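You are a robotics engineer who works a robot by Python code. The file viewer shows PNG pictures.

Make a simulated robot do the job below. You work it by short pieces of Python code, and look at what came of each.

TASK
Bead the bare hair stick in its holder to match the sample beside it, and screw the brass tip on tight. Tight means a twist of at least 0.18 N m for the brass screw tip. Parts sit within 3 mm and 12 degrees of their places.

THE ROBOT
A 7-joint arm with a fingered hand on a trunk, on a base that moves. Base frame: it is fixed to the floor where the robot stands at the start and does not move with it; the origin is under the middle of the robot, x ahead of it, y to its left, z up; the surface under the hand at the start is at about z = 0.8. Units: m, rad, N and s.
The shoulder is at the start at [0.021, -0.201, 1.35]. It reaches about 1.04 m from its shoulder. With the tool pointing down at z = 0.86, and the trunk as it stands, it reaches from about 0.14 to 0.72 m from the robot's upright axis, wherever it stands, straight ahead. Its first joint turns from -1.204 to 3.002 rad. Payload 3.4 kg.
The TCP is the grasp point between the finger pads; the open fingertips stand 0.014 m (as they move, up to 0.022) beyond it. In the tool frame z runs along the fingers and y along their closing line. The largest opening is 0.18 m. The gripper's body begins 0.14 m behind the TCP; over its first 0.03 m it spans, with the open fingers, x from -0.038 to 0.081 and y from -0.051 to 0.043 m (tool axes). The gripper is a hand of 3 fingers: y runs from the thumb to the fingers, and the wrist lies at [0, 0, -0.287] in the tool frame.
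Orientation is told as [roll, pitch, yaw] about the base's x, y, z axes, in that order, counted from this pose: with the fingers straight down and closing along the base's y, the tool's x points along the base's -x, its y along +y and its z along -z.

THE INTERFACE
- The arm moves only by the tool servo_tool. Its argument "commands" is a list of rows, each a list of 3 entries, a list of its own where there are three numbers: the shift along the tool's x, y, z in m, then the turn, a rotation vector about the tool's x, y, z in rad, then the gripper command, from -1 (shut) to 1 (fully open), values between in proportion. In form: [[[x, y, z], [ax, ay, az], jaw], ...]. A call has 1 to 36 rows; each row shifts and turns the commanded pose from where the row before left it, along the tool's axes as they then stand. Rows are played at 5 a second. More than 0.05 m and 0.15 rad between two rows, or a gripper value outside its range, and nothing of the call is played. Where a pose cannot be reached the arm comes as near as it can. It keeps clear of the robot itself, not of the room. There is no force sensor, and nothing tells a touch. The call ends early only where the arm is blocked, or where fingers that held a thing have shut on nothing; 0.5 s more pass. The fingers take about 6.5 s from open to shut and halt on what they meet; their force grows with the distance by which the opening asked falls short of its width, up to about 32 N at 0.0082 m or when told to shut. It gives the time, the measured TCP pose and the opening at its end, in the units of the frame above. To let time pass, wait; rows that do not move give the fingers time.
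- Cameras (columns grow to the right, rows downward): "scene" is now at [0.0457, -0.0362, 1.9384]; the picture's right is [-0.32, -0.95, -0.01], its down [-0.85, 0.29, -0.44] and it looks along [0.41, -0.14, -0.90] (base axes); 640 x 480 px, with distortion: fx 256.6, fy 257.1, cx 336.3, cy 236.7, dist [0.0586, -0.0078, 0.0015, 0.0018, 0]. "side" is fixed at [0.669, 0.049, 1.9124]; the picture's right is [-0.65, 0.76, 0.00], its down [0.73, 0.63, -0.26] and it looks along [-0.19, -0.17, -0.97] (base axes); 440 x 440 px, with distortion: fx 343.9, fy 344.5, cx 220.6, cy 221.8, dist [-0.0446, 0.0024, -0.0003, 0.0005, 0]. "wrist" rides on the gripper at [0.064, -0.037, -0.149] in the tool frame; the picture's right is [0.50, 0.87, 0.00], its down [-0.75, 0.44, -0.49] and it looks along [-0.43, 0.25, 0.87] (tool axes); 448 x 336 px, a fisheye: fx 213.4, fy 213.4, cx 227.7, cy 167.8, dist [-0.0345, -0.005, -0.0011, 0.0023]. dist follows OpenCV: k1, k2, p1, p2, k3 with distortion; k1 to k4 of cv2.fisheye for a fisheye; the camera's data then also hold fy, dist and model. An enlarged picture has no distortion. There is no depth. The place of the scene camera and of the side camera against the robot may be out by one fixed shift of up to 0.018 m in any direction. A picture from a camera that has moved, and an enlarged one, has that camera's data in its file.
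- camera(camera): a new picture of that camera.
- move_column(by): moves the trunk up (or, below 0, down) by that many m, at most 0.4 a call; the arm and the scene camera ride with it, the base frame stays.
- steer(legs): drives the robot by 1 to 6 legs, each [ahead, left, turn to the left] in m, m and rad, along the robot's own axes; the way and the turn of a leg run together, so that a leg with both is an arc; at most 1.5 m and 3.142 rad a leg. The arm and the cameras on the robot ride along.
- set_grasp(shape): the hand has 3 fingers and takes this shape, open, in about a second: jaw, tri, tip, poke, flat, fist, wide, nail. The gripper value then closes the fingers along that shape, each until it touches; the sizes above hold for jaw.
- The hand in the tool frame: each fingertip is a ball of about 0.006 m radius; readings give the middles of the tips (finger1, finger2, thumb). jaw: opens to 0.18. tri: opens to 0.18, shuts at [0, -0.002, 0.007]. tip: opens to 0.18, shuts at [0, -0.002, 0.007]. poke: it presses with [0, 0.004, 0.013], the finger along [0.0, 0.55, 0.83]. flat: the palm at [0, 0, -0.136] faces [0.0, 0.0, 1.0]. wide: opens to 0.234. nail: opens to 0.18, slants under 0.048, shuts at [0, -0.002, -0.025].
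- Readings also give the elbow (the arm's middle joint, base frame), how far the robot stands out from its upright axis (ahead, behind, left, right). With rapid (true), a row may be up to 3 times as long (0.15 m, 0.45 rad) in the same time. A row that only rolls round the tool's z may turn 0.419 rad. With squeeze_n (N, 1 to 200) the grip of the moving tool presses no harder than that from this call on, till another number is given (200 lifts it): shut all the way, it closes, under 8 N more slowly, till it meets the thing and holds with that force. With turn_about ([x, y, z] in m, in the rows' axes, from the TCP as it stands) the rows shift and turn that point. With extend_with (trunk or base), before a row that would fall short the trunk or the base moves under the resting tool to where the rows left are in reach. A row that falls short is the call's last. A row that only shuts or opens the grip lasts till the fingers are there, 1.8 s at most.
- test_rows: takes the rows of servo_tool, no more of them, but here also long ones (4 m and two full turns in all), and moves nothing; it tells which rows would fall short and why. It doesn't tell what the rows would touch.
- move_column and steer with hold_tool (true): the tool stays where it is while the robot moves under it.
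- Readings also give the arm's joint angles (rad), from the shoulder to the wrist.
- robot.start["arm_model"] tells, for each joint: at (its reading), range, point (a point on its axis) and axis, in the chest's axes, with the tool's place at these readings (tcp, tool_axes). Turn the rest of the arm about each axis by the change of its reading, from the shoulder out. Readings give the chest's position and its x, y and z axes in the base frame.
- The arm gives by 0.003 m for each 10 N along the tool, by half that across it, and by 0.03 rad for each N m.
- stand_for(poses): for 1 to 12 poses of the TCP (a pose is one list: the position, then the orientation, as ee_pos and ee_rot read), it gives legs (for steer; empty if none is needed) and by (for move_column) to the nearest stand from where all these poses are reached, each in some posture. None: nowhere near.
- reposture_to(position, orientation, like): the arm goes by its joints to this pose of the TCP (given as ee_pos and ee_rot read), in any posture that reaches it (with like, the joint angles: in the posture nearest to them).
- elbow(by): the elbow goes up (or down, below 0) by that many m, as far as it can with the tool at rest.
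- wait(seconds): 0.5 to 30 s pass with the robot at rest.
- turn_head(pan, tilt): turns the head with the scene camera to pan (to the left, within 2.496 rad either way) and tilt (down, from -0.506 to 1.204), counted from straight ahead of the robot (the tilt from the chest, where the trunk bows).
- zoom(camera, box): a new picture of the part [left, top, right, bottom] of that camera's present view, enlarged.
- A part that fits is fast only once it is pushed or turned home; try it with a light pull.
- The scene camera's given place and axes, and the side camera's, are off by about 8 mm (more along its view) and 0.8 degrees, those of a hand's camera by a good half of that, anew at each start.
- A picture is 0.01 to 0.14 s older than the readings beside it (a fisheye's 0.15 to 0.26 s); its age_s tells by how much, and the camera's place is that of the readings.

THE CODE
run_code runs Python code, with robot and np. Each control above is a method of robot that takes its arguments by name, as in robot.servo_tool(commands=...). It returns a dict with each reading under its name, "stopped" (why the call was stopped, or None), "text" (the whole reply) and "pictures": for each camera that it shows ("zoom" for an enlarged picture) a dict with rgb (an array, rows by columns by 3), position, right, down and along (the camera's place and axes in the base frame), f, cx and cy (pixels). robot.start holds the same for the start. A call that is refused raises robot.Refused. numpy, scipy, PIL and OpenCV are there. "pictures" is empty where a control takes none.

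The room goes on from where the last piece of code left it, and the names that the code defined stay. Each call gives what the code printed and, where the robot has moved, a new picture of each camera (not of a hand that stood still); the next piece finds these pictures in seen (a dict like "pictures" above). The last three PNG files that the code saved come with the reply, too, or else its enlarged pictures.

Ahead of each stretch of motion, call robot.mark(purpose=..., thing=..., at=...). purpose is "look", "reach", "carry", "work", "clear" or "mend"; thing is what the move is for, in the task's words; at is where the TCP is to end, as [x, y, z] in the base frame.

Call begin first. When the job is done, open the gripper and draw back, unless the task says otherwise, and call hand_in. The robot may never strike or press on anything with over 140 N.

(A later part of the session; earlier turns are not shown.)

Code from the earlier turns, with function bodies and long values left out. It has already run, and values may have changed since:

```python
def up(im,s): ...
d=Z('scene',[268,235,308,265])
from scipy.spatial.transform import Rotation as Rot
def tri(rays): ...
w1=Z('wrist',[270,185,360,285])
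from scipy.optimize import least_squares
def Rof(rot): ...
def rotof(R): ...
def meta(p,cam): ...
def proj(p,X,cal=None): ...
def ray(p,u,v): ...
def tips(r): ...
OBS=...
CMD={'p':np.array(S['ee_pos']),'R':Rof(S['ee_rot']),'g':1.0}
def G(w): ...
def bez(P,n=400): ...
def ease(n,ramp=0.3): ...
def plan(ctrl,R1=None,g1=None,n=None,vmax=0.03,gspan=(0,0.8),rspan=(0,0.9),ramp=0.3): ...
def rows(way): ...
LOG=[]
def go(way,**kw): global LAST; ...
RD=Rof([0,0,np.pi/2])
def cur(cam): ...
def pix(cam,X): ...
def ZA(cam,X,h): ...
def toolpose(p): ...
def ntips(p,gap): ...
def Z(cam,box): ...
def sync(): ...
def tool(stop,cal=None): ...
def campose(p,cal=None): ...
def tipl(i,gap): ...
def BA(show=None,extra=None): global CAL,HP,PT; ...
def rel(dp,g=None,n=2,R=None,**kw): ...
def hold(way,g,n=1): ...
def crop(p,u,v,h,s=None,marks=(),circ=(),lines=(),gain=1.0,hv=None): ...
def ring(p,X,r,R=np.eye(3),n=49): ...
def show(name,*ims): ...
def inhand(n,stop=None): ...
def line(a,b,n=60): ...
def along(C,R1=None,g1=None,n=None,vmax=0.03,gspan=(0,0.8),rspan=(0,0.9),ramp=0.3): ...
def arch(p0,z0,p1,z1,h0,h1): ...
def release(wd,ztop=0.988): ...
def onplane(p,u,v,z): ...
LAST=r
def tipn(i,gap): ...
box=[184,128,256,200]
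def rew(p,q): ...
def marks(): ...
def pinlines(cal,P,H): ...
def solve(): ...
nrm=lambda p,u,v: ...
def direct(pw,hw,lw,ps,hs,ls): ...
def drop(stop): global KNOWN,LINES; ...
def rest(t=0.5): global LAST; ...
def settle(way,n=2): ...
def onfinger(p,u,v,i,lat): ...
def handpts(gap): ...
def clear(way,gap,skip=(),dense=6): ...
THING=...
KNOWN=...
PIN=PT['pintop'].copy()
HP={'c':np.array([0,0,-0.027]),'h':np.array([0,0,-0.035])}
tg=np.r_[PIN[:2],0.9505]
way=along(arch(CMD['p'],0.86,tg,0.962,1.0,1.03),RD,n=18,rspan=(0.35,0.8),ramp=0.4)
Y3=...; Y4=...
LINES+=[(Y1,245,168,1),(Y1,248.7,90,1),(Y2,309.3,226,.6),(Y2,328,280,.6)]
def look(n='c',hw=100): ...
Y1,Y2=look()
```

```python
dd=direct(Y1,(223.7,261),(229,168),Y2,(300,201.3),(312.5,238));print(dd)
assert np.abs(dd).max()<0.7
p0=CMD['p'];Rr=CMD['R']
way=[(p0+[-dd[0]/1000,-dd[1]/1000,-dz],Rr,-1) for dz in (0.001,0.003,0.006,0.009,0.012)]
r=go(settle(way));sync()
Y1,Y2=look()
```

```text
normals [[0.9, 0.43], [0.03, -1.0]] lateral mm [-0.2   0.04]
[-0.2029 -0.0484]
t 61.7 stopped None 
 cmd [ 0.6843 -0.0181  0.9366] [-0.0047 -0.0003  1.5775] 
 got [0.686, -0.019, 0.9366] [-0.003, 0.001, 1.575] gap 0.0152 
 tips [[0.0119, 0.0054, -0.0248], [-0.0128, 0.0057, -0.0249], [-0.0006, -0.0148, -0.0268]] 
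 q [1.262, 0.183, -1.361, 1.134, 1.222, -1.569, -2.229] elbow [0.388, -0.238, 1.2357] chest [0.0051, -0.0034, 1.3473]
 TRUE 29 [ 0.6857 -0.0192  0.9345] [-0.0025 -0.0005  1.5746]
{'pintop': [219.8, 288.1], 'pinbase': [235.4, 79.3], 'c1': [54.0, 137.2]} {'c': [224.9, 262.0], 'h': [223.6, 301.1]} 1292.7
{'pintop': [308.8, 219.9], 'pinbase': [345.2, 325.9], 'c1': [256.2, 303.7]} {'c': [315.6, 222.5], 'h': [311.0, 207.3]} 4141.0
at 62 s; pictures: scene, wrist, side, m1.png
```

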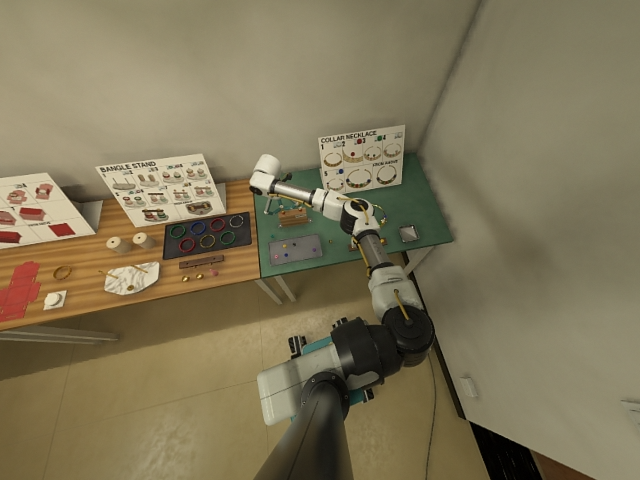

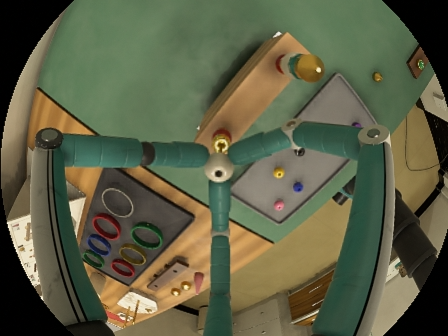

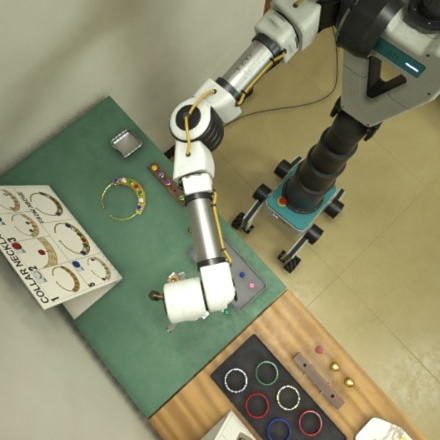

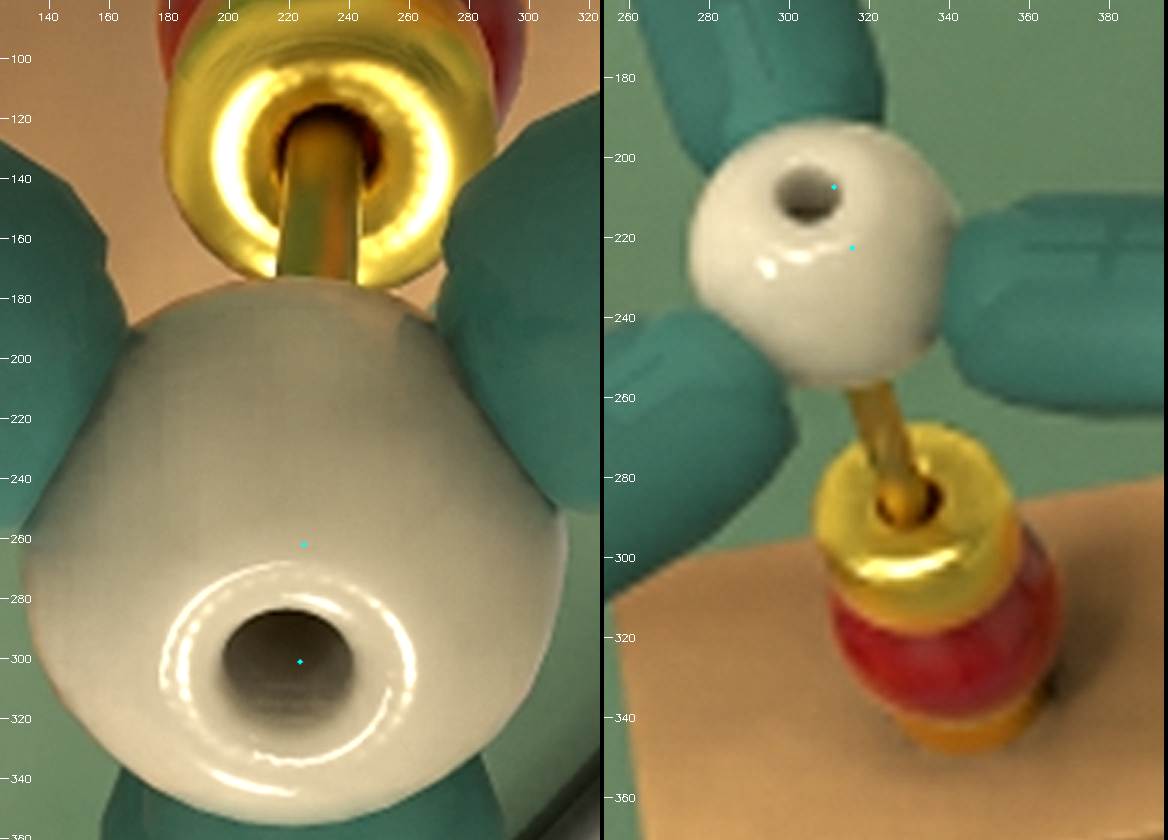

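```python
p0=CMD['p']
r=go(plan([p0+[0,0,-0.0245]],n=5));sync()
V2=ZA('scene',PIN+[0,-0.02,-0.02],13)
print(PT['teal'])
RT=Rof([0,0,np.radians(116)]);tg=np.r_[PT['teal'][:2],PT['teal'][2]-0.025+0.004]
p0=CMD['p']
way=along(arch(p0,0.962,tg,0.92,1.0,1.0),RT,G(0.028),rspan=(0.25,0.6),n=14)
if clear(way,0.028)>0.005:
    robot.mark(purpose='clear',thing=THING,at=[p0[0],p0[1],0.962])
    go([(p0,CMD['R'],G(0.028))])
    THING='teal bead';robot.mark(purpose='reach',thing=THING,at=(tg-[0,0,.004]).tolist())
    r=go(settle(along(arch(CMD['p'],0.962,tg,0.92,1.0,1.0),RT,rspan=(0.25,0.6),n=14),2));sync()
    W1=ZA('wrist',PT['teal'],44);W2=ZA('scene',PT['teal'],12);W3=ZA('scene',PIN+[0,-0.02,-0.02],13)
    o,R,_=tool(len(LOG))
    for p in (W1,W2): print({k:proj(p,PT[k]).round(1).tolist() for k in ('teal',)},[proj(p,o+R@tipn(i,.028)).round(0).tolist() for i in range(3)])
```

```text
t 63.3 stopped None 
 cmd [ 0.6857 -0.0192  0.91  ] [-0.0025 -0.0005  1.5746] 
 got [0.6881, -0.0179, 0.9131] [-0.003, 0.001, 1.575] gap 0.0152 
 tips [[0.0119, 0.0054, -0.0248], [-0.0128, 0.0057, -0.0249], [-0.0006, -0.0148, -0.0268]] 
 q [1.236, 0.169, -1.374, 1.1, 1.203, -1.534, -2.244] elbow [0.3853, -0.2357, 1.2279] chest [0.0051, -0.0032, 1.3473]
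 TRUE 30 [ 0.6854 -0.0179  0.9125] [-0.0037  0.0002  1.5767]
[0.6416 0.0664 0.8065]
clearance mm {'holder': 20.9, 'pin': 10.5, 'sample': 13.2, 'black': 65.7, 'blue': 83.1, 'yellow': 54.4, 'pink': 52.9, 'purple': 152.5}
t 64.5 stopped None 
 cmd [ 0.6854 -0.0179  0.9125] [-0.0037  0.0002  1.5767] 
 got [0.6879, -0.018, 0.9131] [-0.003, 0.001, 1.575] gap 0.0278 
 tips [[0.0179, 0.0101, -0.0245], [-0.0192, 0.0101, -0.0243], [0.0004, -0.0198, -0.0255]] 
 q [1.234, 0.169, -1.374, 1.101, 1.204, -1.534, -2.244] elbow [0.3853, -0.2357, 1.2279] chest [0.0051, -0.0032, 1.3473]
t 68.0 stopped None 
 cmd [0.6416 0.0664 0.7855] [0.     0.     2.0246] 
 got [0.6418, 0.0658, 0.7879] [0.008, -0.003, 2.021] gap 0.0278 
 tips [[0.0179, 0.0101, -0.0245], [-0.0167, 0.0106, -0.0263], [-0.0003, -0.02, -0.0241]] 
 q [1.11, -0.047, -1.529, 0.853, 1.176, -1.323, -2.651] elbow [0.3629, -0.1533, 1.1763] chest [0.0061, -0.002, 1.3482]
 TRUE 32 [0.6413 0.0664 0.7863] [ 0.0098 -0.0038  2.0195]
{'teal': [227.2, 225.6]} [[361.0, 174.0], [229.0, 367.0], [88.0, 174.0]]
{'teal': [315.9, 240.8]} [[378.0, 219.0], [289.0, 291.0], [271.0, 192.0]]
at 68 s; pictures: scene, wrist, side, 229_zoom.png, 231_zoom.png, 232_zoom.png
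```

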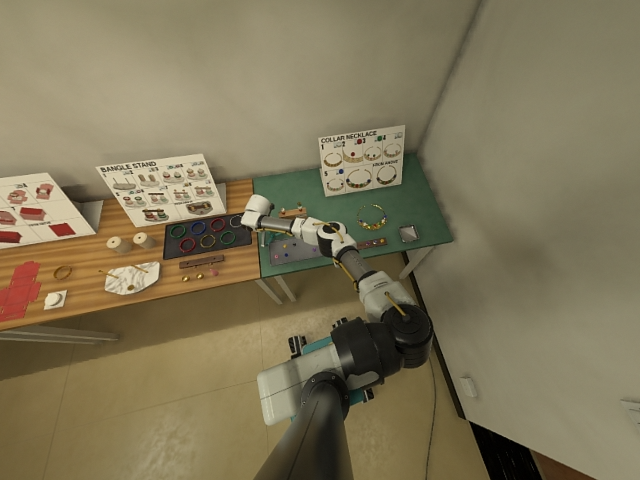

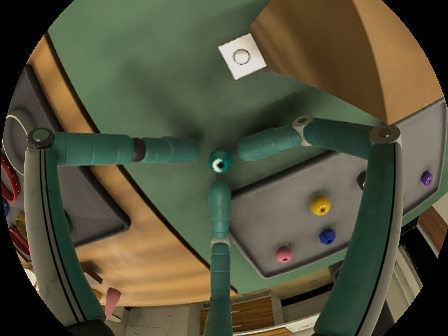

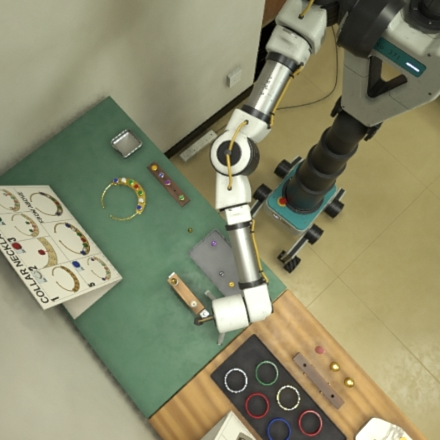

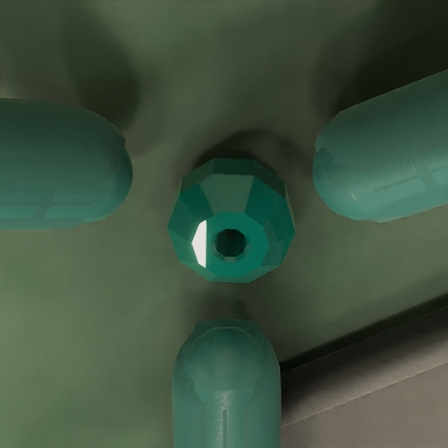

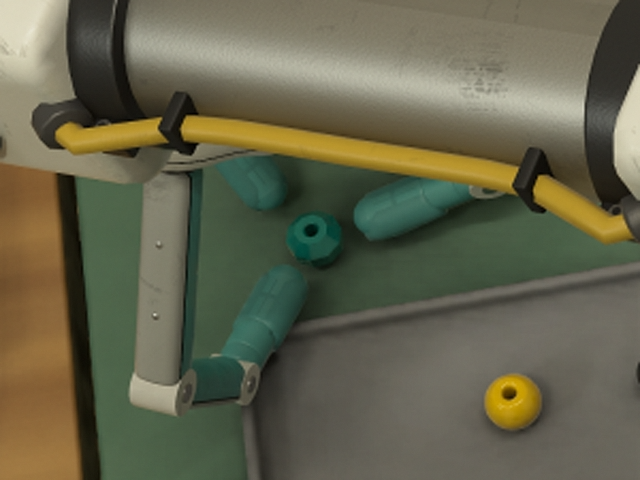

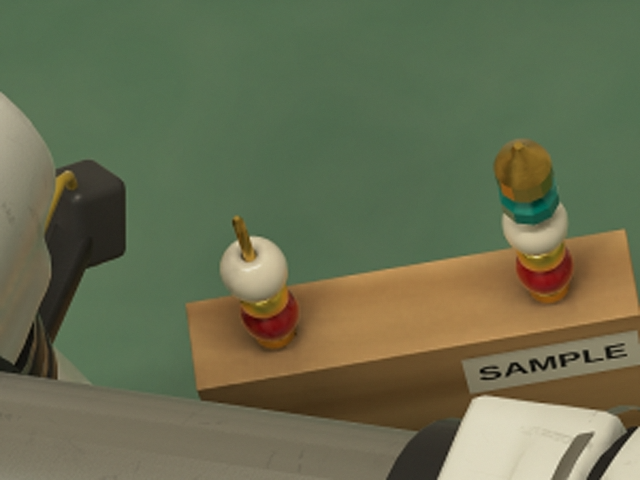

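```python
HOBS={};HP={}
OBS['teal']+=[(W1,231,220,2),(W2,314.5,239.5)];OBS['tealh']=[(W1,230,243,1),(W2,311.5,230.5),(d,59,9),(w1,210,232.5,1.5)]
OBS['yellowh']+=[(W2,509.5,392)]
KNOWN+=[(W1,360,172,tipn(0,.0278),3),(W1,226,368,tipn(1,.0278),3),(W1,86,173,tipn(2,.0278),3),(W2,374,218,tipn(0,.0278),2),(W2,287,285,tipn(1,.0278),2),(W2,267,190,tipn(2,.0278),2)]
BA(show=['teal','tealh'],extra=pinlines)
o,R,_=tool(len(LOG));dW=PT['teal']-(o+R@[0,0,-.025]);print('tips middle',o+R@[0,0,-.025],dW)
for z_ in (.805,.807,.809):
    q1=onplane(W2,330,323,z_);q2=onplane(W2,500,293,z_);q3=onplane(W1,350,370,z_);t_=(q2-q1)/np.linalg.norm(q2-q1)
    n_=np.array([-t_[1],t_[0],0]);print(z_,'rim mismatch',(q3-q1)@n_,'rim distance along finger2',((q1-PT['teal'])@n_)/((R@[-.866,.5,0])@n_))
show('m1',crop(W1,231,220,90,s=4,gain=1.5),crop(W2,290,290,90,s=4,gain=1.3))
```

```text
cost 103.28805797283061 579
wrist [ 0.0051  0.0047  0.0071 -0.0012  0.0001  0.0015]
('t', 32) [0.0005 0.0005 0.0004 0.     0.0001 0.    ]
('s', 32) [-0.0002  0.     -0.0001]
teal [0.6419 0.0665 0.8058] [(-0.6, -0.4), (-0.0, 0.1), (-0.5, -0.4), (-0.5, 0.7), (0.8, 0.3)]
tealh [0.642  0.0663 0.8123] [(0.1, -0.1), (-0.2, -0.2), (0.2, 0.2), (0.9, 0.1)]
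tips middle [0.6421 0.0669 0.8118] [-0.0002 -0.0005 -0.006 ]
0.805 rim mismatch -0.002465219467154692 rim distance along finger2 0.03165744013497021
0.807 rim mismatch -7.202886618890242e-05 rim distance along finger2 0.032748929953944024
0.809 rim mismatch 0.0023211617347772095 rim distance along finger2 0.03384041977291808
at 68 s; pictures: m1.png
```

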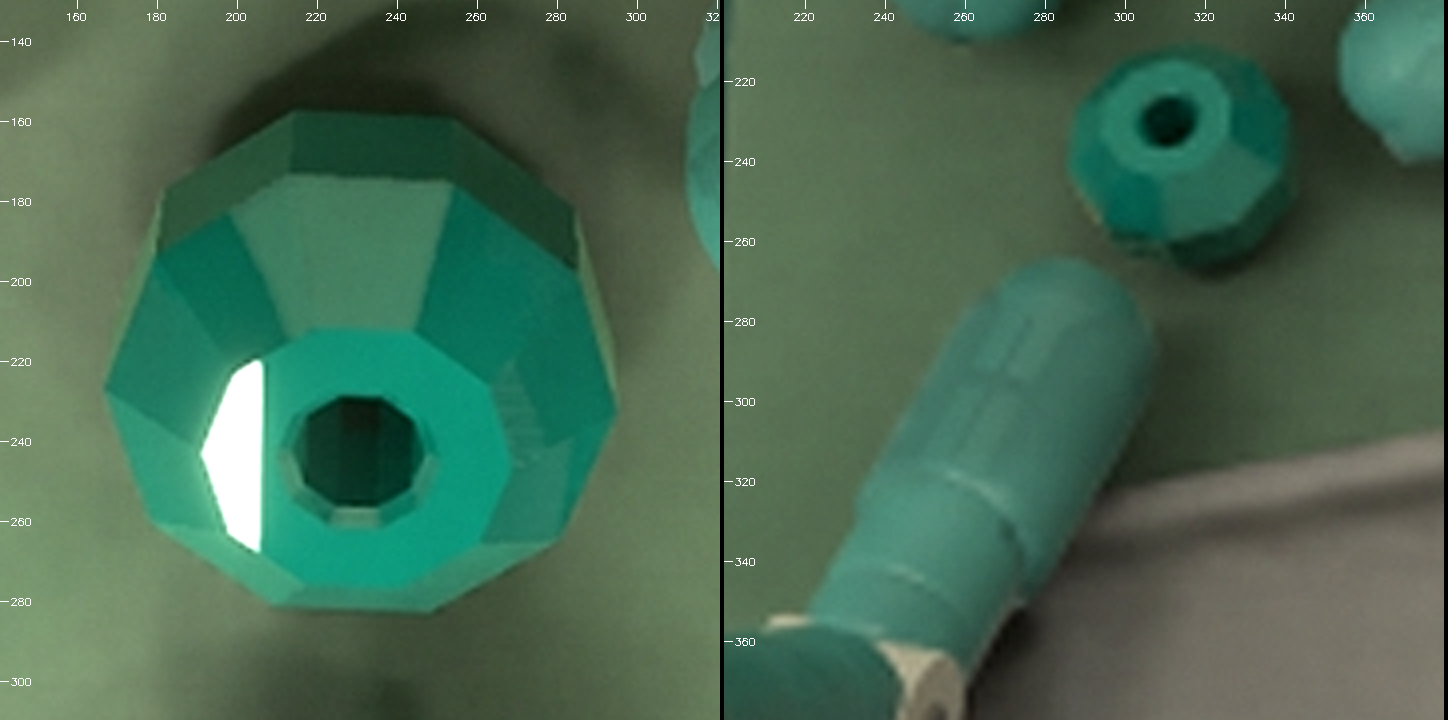

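```python
RT2=Rof([0,0,np.radians(107)])
way=rel([-0.0002,-0.0005,-0.0051],g=G(0.021),n=4,R=RT2)
if clear(way,0.024)>0.004:
    r=go(hold(way,-1,3),squeeze_n=5);sync()
    X1=ZA('wrist',PT['teal'],40);X2=ZA('scene',PT['teal'],12)
    o,R,_=tool(len(LOG))
    for p in (X1,X2): print({k:proj(p,PT[k]).round(1).tolist() for k in ('teal','tealh')},proj(p,o+R@[0,0,-.025]),proj(p,o+R@[0,0,-.0313]))
```

```text
clearance mm {'holder': 13.7, 'pin': 7.0, 'sample': 74.0, 'black': 57.3, 'blue': 84.2, 'yellow': 44.9, 'pink': 54.9, 'purple': 143.1}
t 70.2 stopped None 
 cmd [0.6411 0.0659 0.7812] [-0.      0.      1.8675] 
 got [0.6431, 0.065, 0.7839] [-0.003, -0.009, 1.869] gap 0.0145 
 tips [[0.0098, 0.0061, -0.0249], [-0.0109, 0.0077, -0.0283], [0.0003, -0.0115, -0.0248]] 
 q [1.094, -0.037, -1.51, 0.866, 1.15, -1.316, -2.503] elbow [0.3606, -0.155, 1.1709] chest [0.0046, -0.0016, 1.3481]
 TRUE 33 [0.6407 0.0664 0.784 ] [-0.0013 -0.0077  1.8709]
{'teal': [224.1, 225.9], 'tealh': [222.2, 251.0]} [231.1881 244.0835] [229.4711 270.7681]
{'teal': [314.7, 239.3], 'tealh': [310.7, 229.8]} [314.0969 237.808 ] [309.8306 228.8576]
at 70 s; pictures: scene, wrist, side, 236_zoom.png, 238_zoom.png
```

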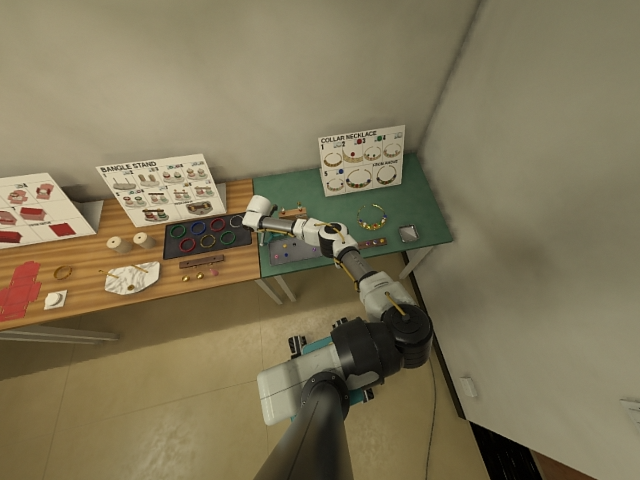

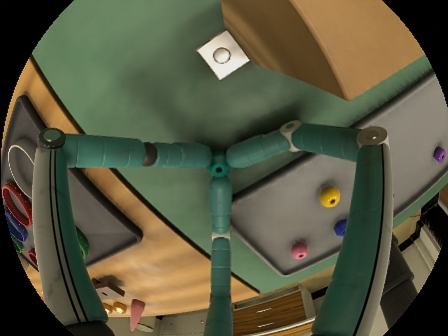

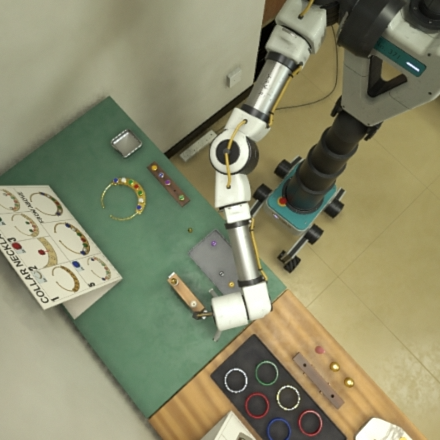

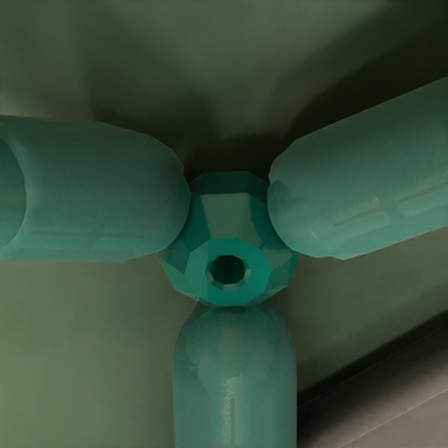

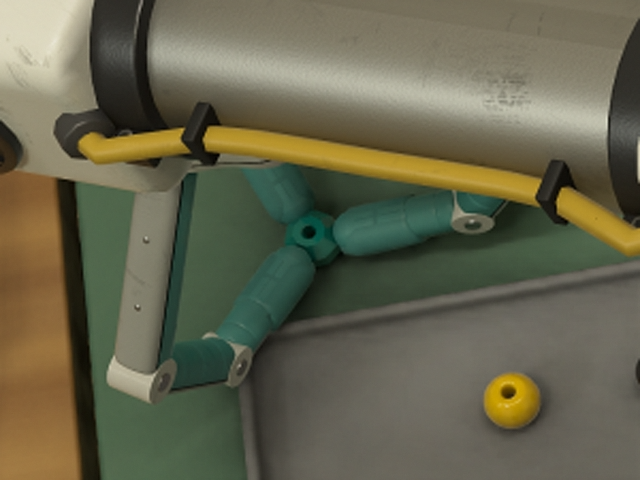

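```python
robot.mark(purpose='carry',thing=THING,at=[PIN[0],PIN[1],0.929])
r=go(settle(rel([0,0,0.011],n=3)));sync()
P1=Z('wrist',box);P2=ZA('scene',PT['teal'],12)
show('m1',crop({'rgb':rew(X1,P1)},224,234,110,s=3,gain=1.5),crop(P1,224,234,110,s=3,gain=1.5));show('m2',crop(X2,312,235,60,s=5,gain=1.5),crop(P2,308,225,60,s=5,gain=1.5))
```

```text
t 71.5 stopped None 
 cmd [0.6407 0.0664 0.795 ] [-0.0013 -0.0077  1.8709] 
 got [0.6429, 0.0628, 0.7915] [-0.005, -0.002, 1.872] gap 0.0134 
 tips [[0.0097, 0.0068, -0.0254], [-0.0112, 0.0067, -0.0259], [0.0003, -0.0115, -0.0248]] 
 q [1.1, -0.016, -1.508, 0.916, 1.14, -1.335, -2.475] elbow [0.3678, -0.1635, 1.1751] chest [0.0058, -0.002, 1.3482]
 TRUE 34 [0.6419 0.0652 0.7906] [-0.0041 -0.0016  1.8713]
at 72 s; pictures: scene, wrist, side, m1.png, m2.png
```

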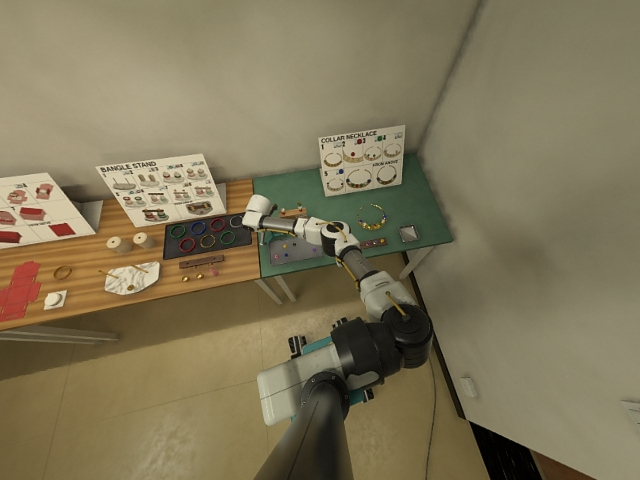

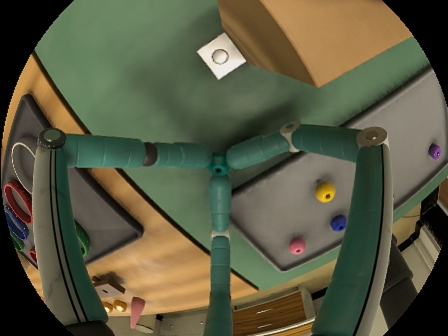

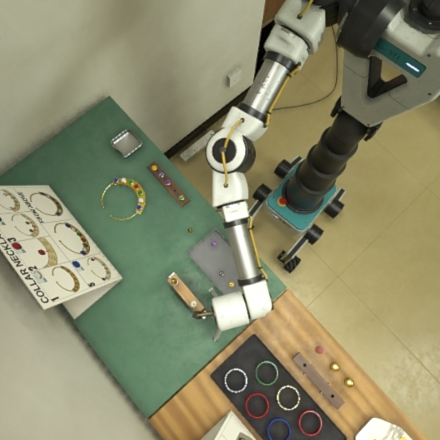

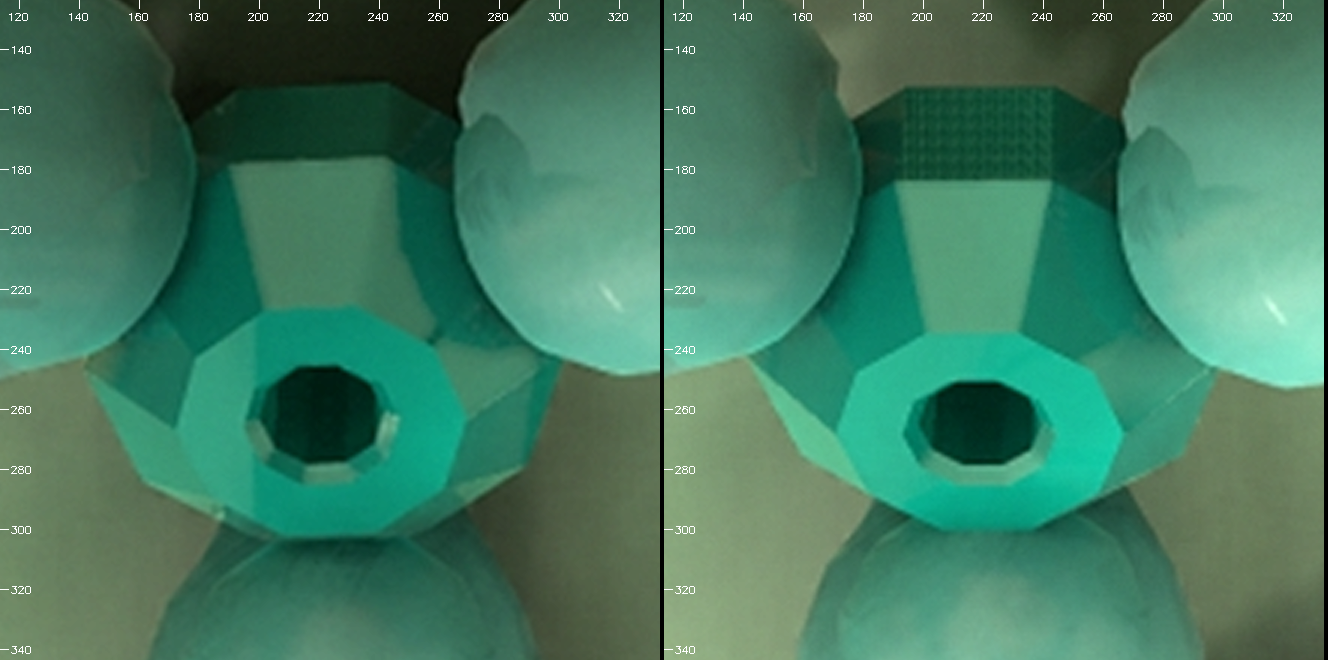

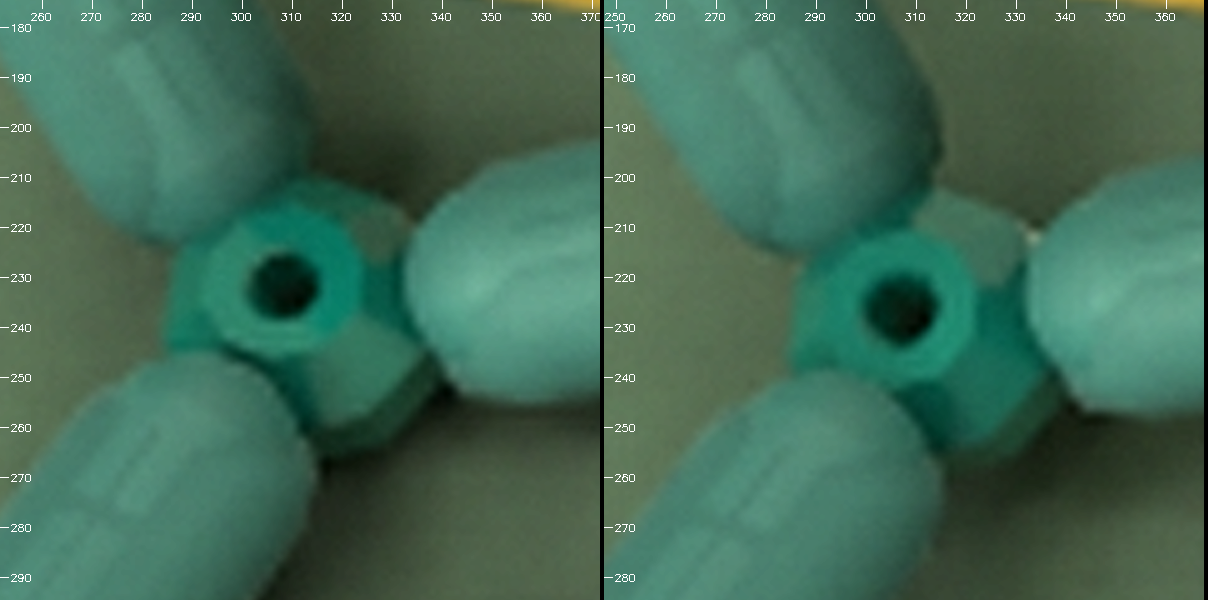

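```python
rest(1.0);sync()
P3=Z('wrist',box)
top=[(201,234.5),(232,234),(258,246),(267,267.5),(259,288),(236,300),(206,300.5),(181,289),(171.5,268),(178,247)]
def tealpts(x):
    Rb=Rot.from_rotvec([x[3],x[4],0]).as_matrix();r1,R1,h,b_=x[6:10]
    f_=lambda r_,z_:[x[:3]+Rb@[r_*np.cos(x[5]+k*np.pi/5),r_*np.sin(x[5]+k*np.pi/5),-z_] for k in range(10)]
    return f_(r1,h),f_(R1,b_),f_(R1,-b_),Rb@[0,0,-1]
def pj(p,X):
    o,R,_=tool(p['stop']);return proj(p,o+R@X)
def rs(x):
    T_,U_,L_,ax=tealpts(x)
    r=[pj(P1,T_[k])-top[k] for k in range(10)]+[pj(P1,U_[0])-(191.5,184),pj(P1,U_[1])-(243,183.5),pj(P1,L_[0])-(194,152.5),pj(P1,L_[1])-(244,152.5)]
    return np.r_[np.ravel(r),(x[2]+0.0245)/0.001,(x[7]-.0082)/.0003,(x[8]-.0063)/.0003]
sol=least_squares(rs,[0,0,-.0245,0,0,np.radians(-48),.0048,.0082,.0063,.0024],x_scale=[.001]*3+[.1]*3+[.001]*4)
TX=sol.x;T_,U_,L_,AX=tealpts(TX);print(TX,sol.cost,'axis',AX,np.degrees(np.arccos(-AX[2])))
ln=lambda p:[[pj(p,q) for q in Q+Q[:1]] for Q in (T_,U_,L_)]
show('m1',crop(P1,224,234,110,s=3,gain=1.5,lines=ln(P1)),crop(P3,224,234,110,s=3,gain=1.5,lines=ln(P3)))
```

```text
72.5 [0.6428, 0.0626, 0.7915] [-0.004, -0.003, 1.872] 0.0137
 TRUE 35 [0.6419 0.0651 0.7906] [-0.0037 -0.0017  1.8714]
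[ 0.0005 -0.0007 -0.0247  0.1091  0.2066 -0.8514  0.005   0.0084  0.0064  0.0025] 2.372913457810696 axis [-0.2048  0.1081 -0.9728] 13.389120065964851
at 73 s; pictures: scene, wrist, side, m1.png
```

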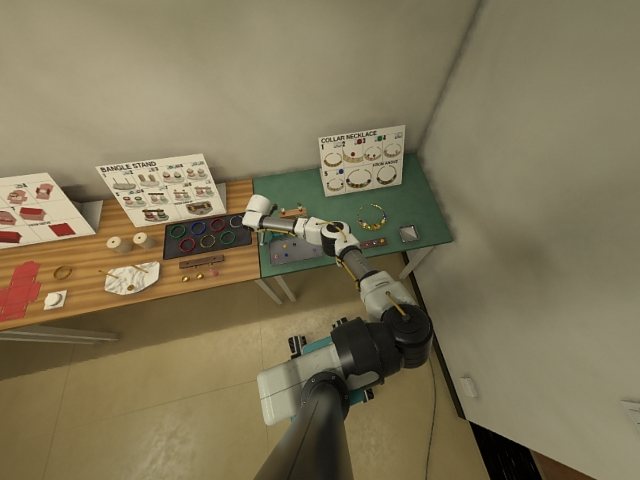

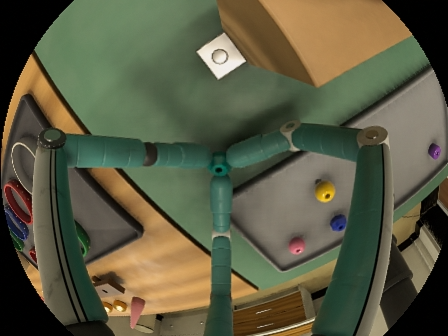

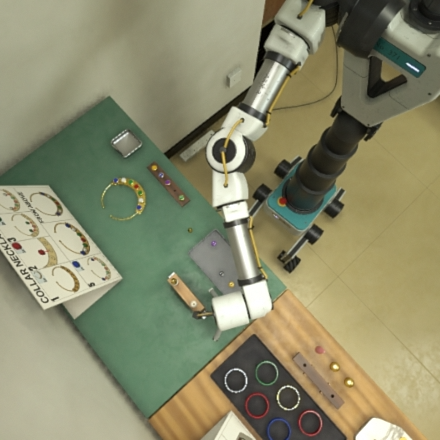

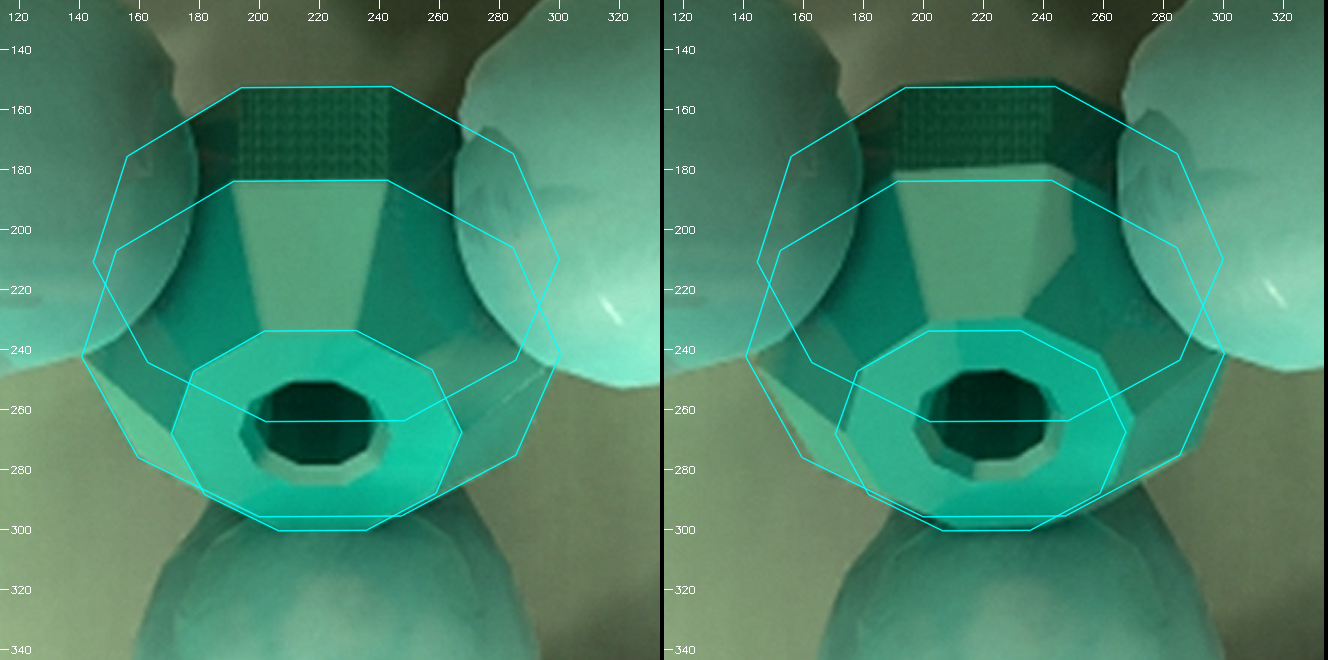

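```python
rest(1.5);sync()
P4=Z('wrist',box)
show('m1',crop(P3,224,234,110,s=3,gain=1.5,lines=ln(P3)),crop(P4,224,234,110,s=3,gain=1.5,lines=ln(P4)))
show('m2',crop(P4,224,234,100,s=5,gain=1.5));print(LAST['fingertips'])
```

```text
74.0 [0.6427, 0.0627, 0.7914] [-0.004, -0.003, 1.872] 0.0138
 TRUE 36 [0.6419 0.0652 0.7906] [-0.0037 -0.0017  1.8714]
[[0.0113, 0.0062, -0.0251], [-0.0113, 0.0073, -0.027], [-0.0006, -0.013, -0.0244]]
at 74 s; pictures: scene, wrist, side, m1.png, m2.png
```

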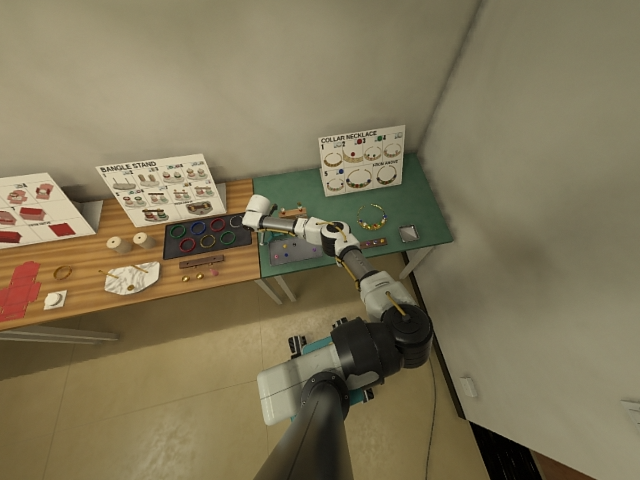

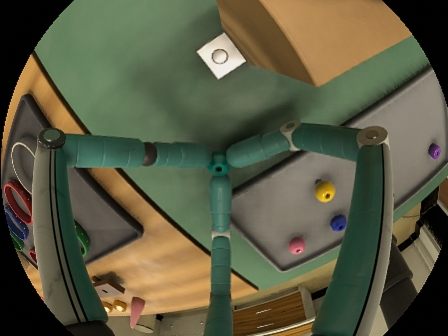

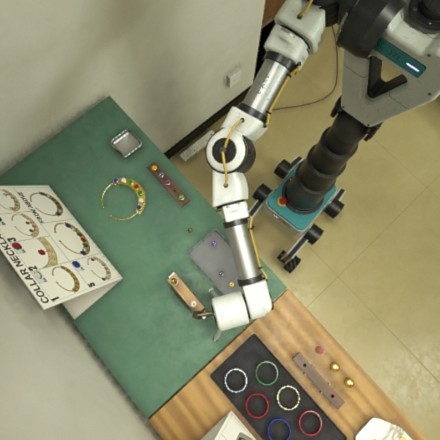

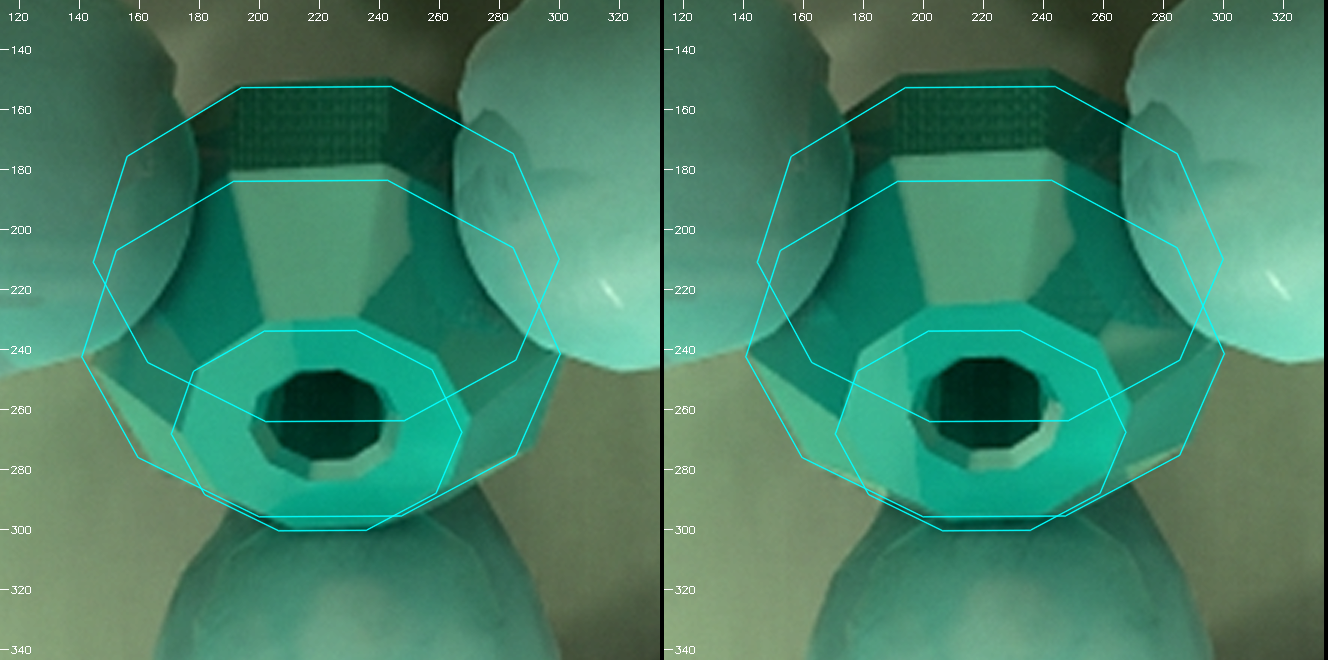

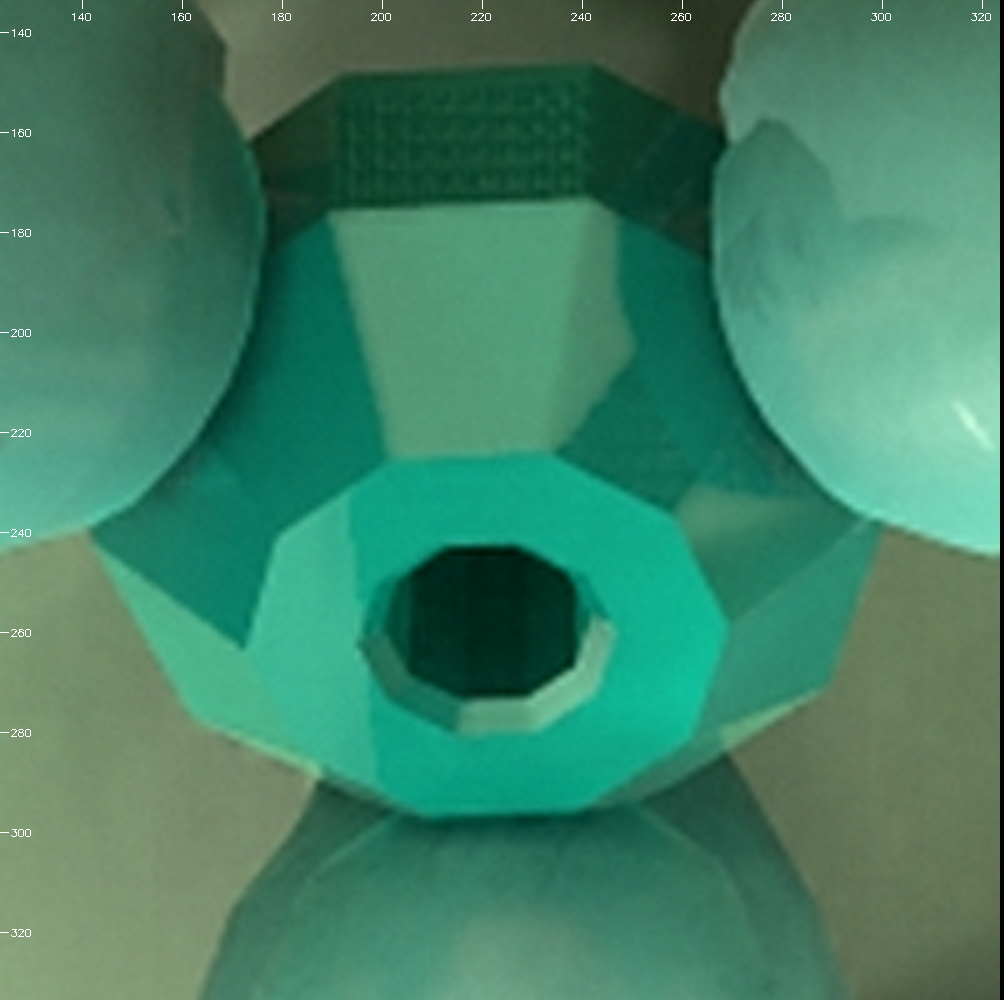

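```python
def fitteal(p,top,U,L,ex=()):
    def rs(y):
        T_,U_,L_,ax=tealpts(np.r_[y,TX[6:]])
        r=[pj(p,T_[k])-top[k] for k in range(10) if top[k] is not None]+[pj(p,U_[k])-U[k] for k in (0,1)]+[pj(p,L_[k])-L[k] for k in (0,1)]
        return np.r_[np.ravel(r),(y[2]+0.0245)/0.001]
    s=least_squares(rs,TX[:6],x_scale=[.001]*3+[.1]*3);ax=tealpts(np.r_[s.x,TX[6:]])[3]
    print('teal',s.x,round(s.cost,1),'axis',ax,np.degrees(np.arccos(-ax[2])));return s.x[:3],ax
cT,AX=fitteal(P4,[(202,225.5),(234,223.5),(259,237),(269,259.5),(262,281),(238,295),(208,297),(182,285),(173,263),(179,241)],[(190,176),(241,173)],[(192,148.5),(242,146)])
def align(Rb,ax,k=1.0):
    v=Rb@ax;rv=np.cross(v,[0,0,1]);return Rot.from_rotvec(k*rv/np.linalg.norm(rv)*np.arcsin(np.linalg.norm(rv))).as_matrix()@Rb
Rt=align(RD,AX,0.8);print(rotof(Rt))
HP={'c':cT,'h':cT+AX*.0064}
tg=PIN+[-0.0007,0,0.0064+0.0045]-Rt@cT
way=along(arch(CMD['p'],0.93,tg,0.958,0.99,0.99),Rt,n=16,rspan=(0.55,0.9),ramp=0.4)
print(robot.test_rows(commands=rows(way))['text'])
if clear(way,0.014)>0.004:
    r=go(settle(way));sync()
    Y1,Y2=look();Y3,Y4=marks();show('m3',crop(Y1,*proj(Y1,inhand('c'))-[0,5],100,s=5,gain=1.4))
```

```text
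teal [ 0.0009 -0.001  -0.025   0.1009  0.1245 -0.873 ] 4.8 axis [-0.1239  0.1005 -0.9872] 9.17998833954146
[ 0.081  -0.0995  1.5668]
every row is in reach
fingertips at the last pose, as now bent (base frame): [[0.676, -0.029, 0.977], [0.676, -0.007, 0.981], [0.695, -0.018, 0.977]]
clearance mm {'holder': 23.0, 'pin': 6.5, 'sample': 22.2, 'black': 63.1, 'blue': 92.3, 'yellow': 47.6, 'pink': 64.6, 'purple': 149.4}
t 77.8 stopped None 
 cmd [ 0.6821 -0.0151  0.9522] [ 0.081  -0.0995  1.5668] 
 got [0.6826, -0.0177, 0.9527] [0.077, -0.097, 1.564] gap 0.0138 
 tips [[0.0113, 0.0062, -0.0251], [-0.0113, 0.0073, -0.027], [-0.0006, -0.013, -0.0244]] 
 q [1.269, 0.187, -1.283, 1.077, 1.314, -1.6, -2.297] elbow [0.3912, -0.2431, 1.243] chest [0.0072, -0.0034, 1.3493]
 TRUE 37 [ 0.6818 -0.0162  0.9526] [ 0.0756 -0.0968  1.5642]
{'pintop': [217.3, 211.0], 'pinbase': [225.6, -0.3], 'c1': [55.3, 55.6]} {'c': [227.9, 267.1], 'h': [227.6, 305.2]} 1287.9
{'pintop': [309.0, 221.9], 'pinbase': [345.5, 327.7], 'c1': [256.5, 305.6]} {'c': [305.6, 202.2], 'h': [300.9, 190.4]} 4141.0
sampletop [188.6714 263.3459]
c1 [239.5603 240.3598]
at 78 s; pictures: scene, wrist, side, m1.png, m2.png, m3.png
```

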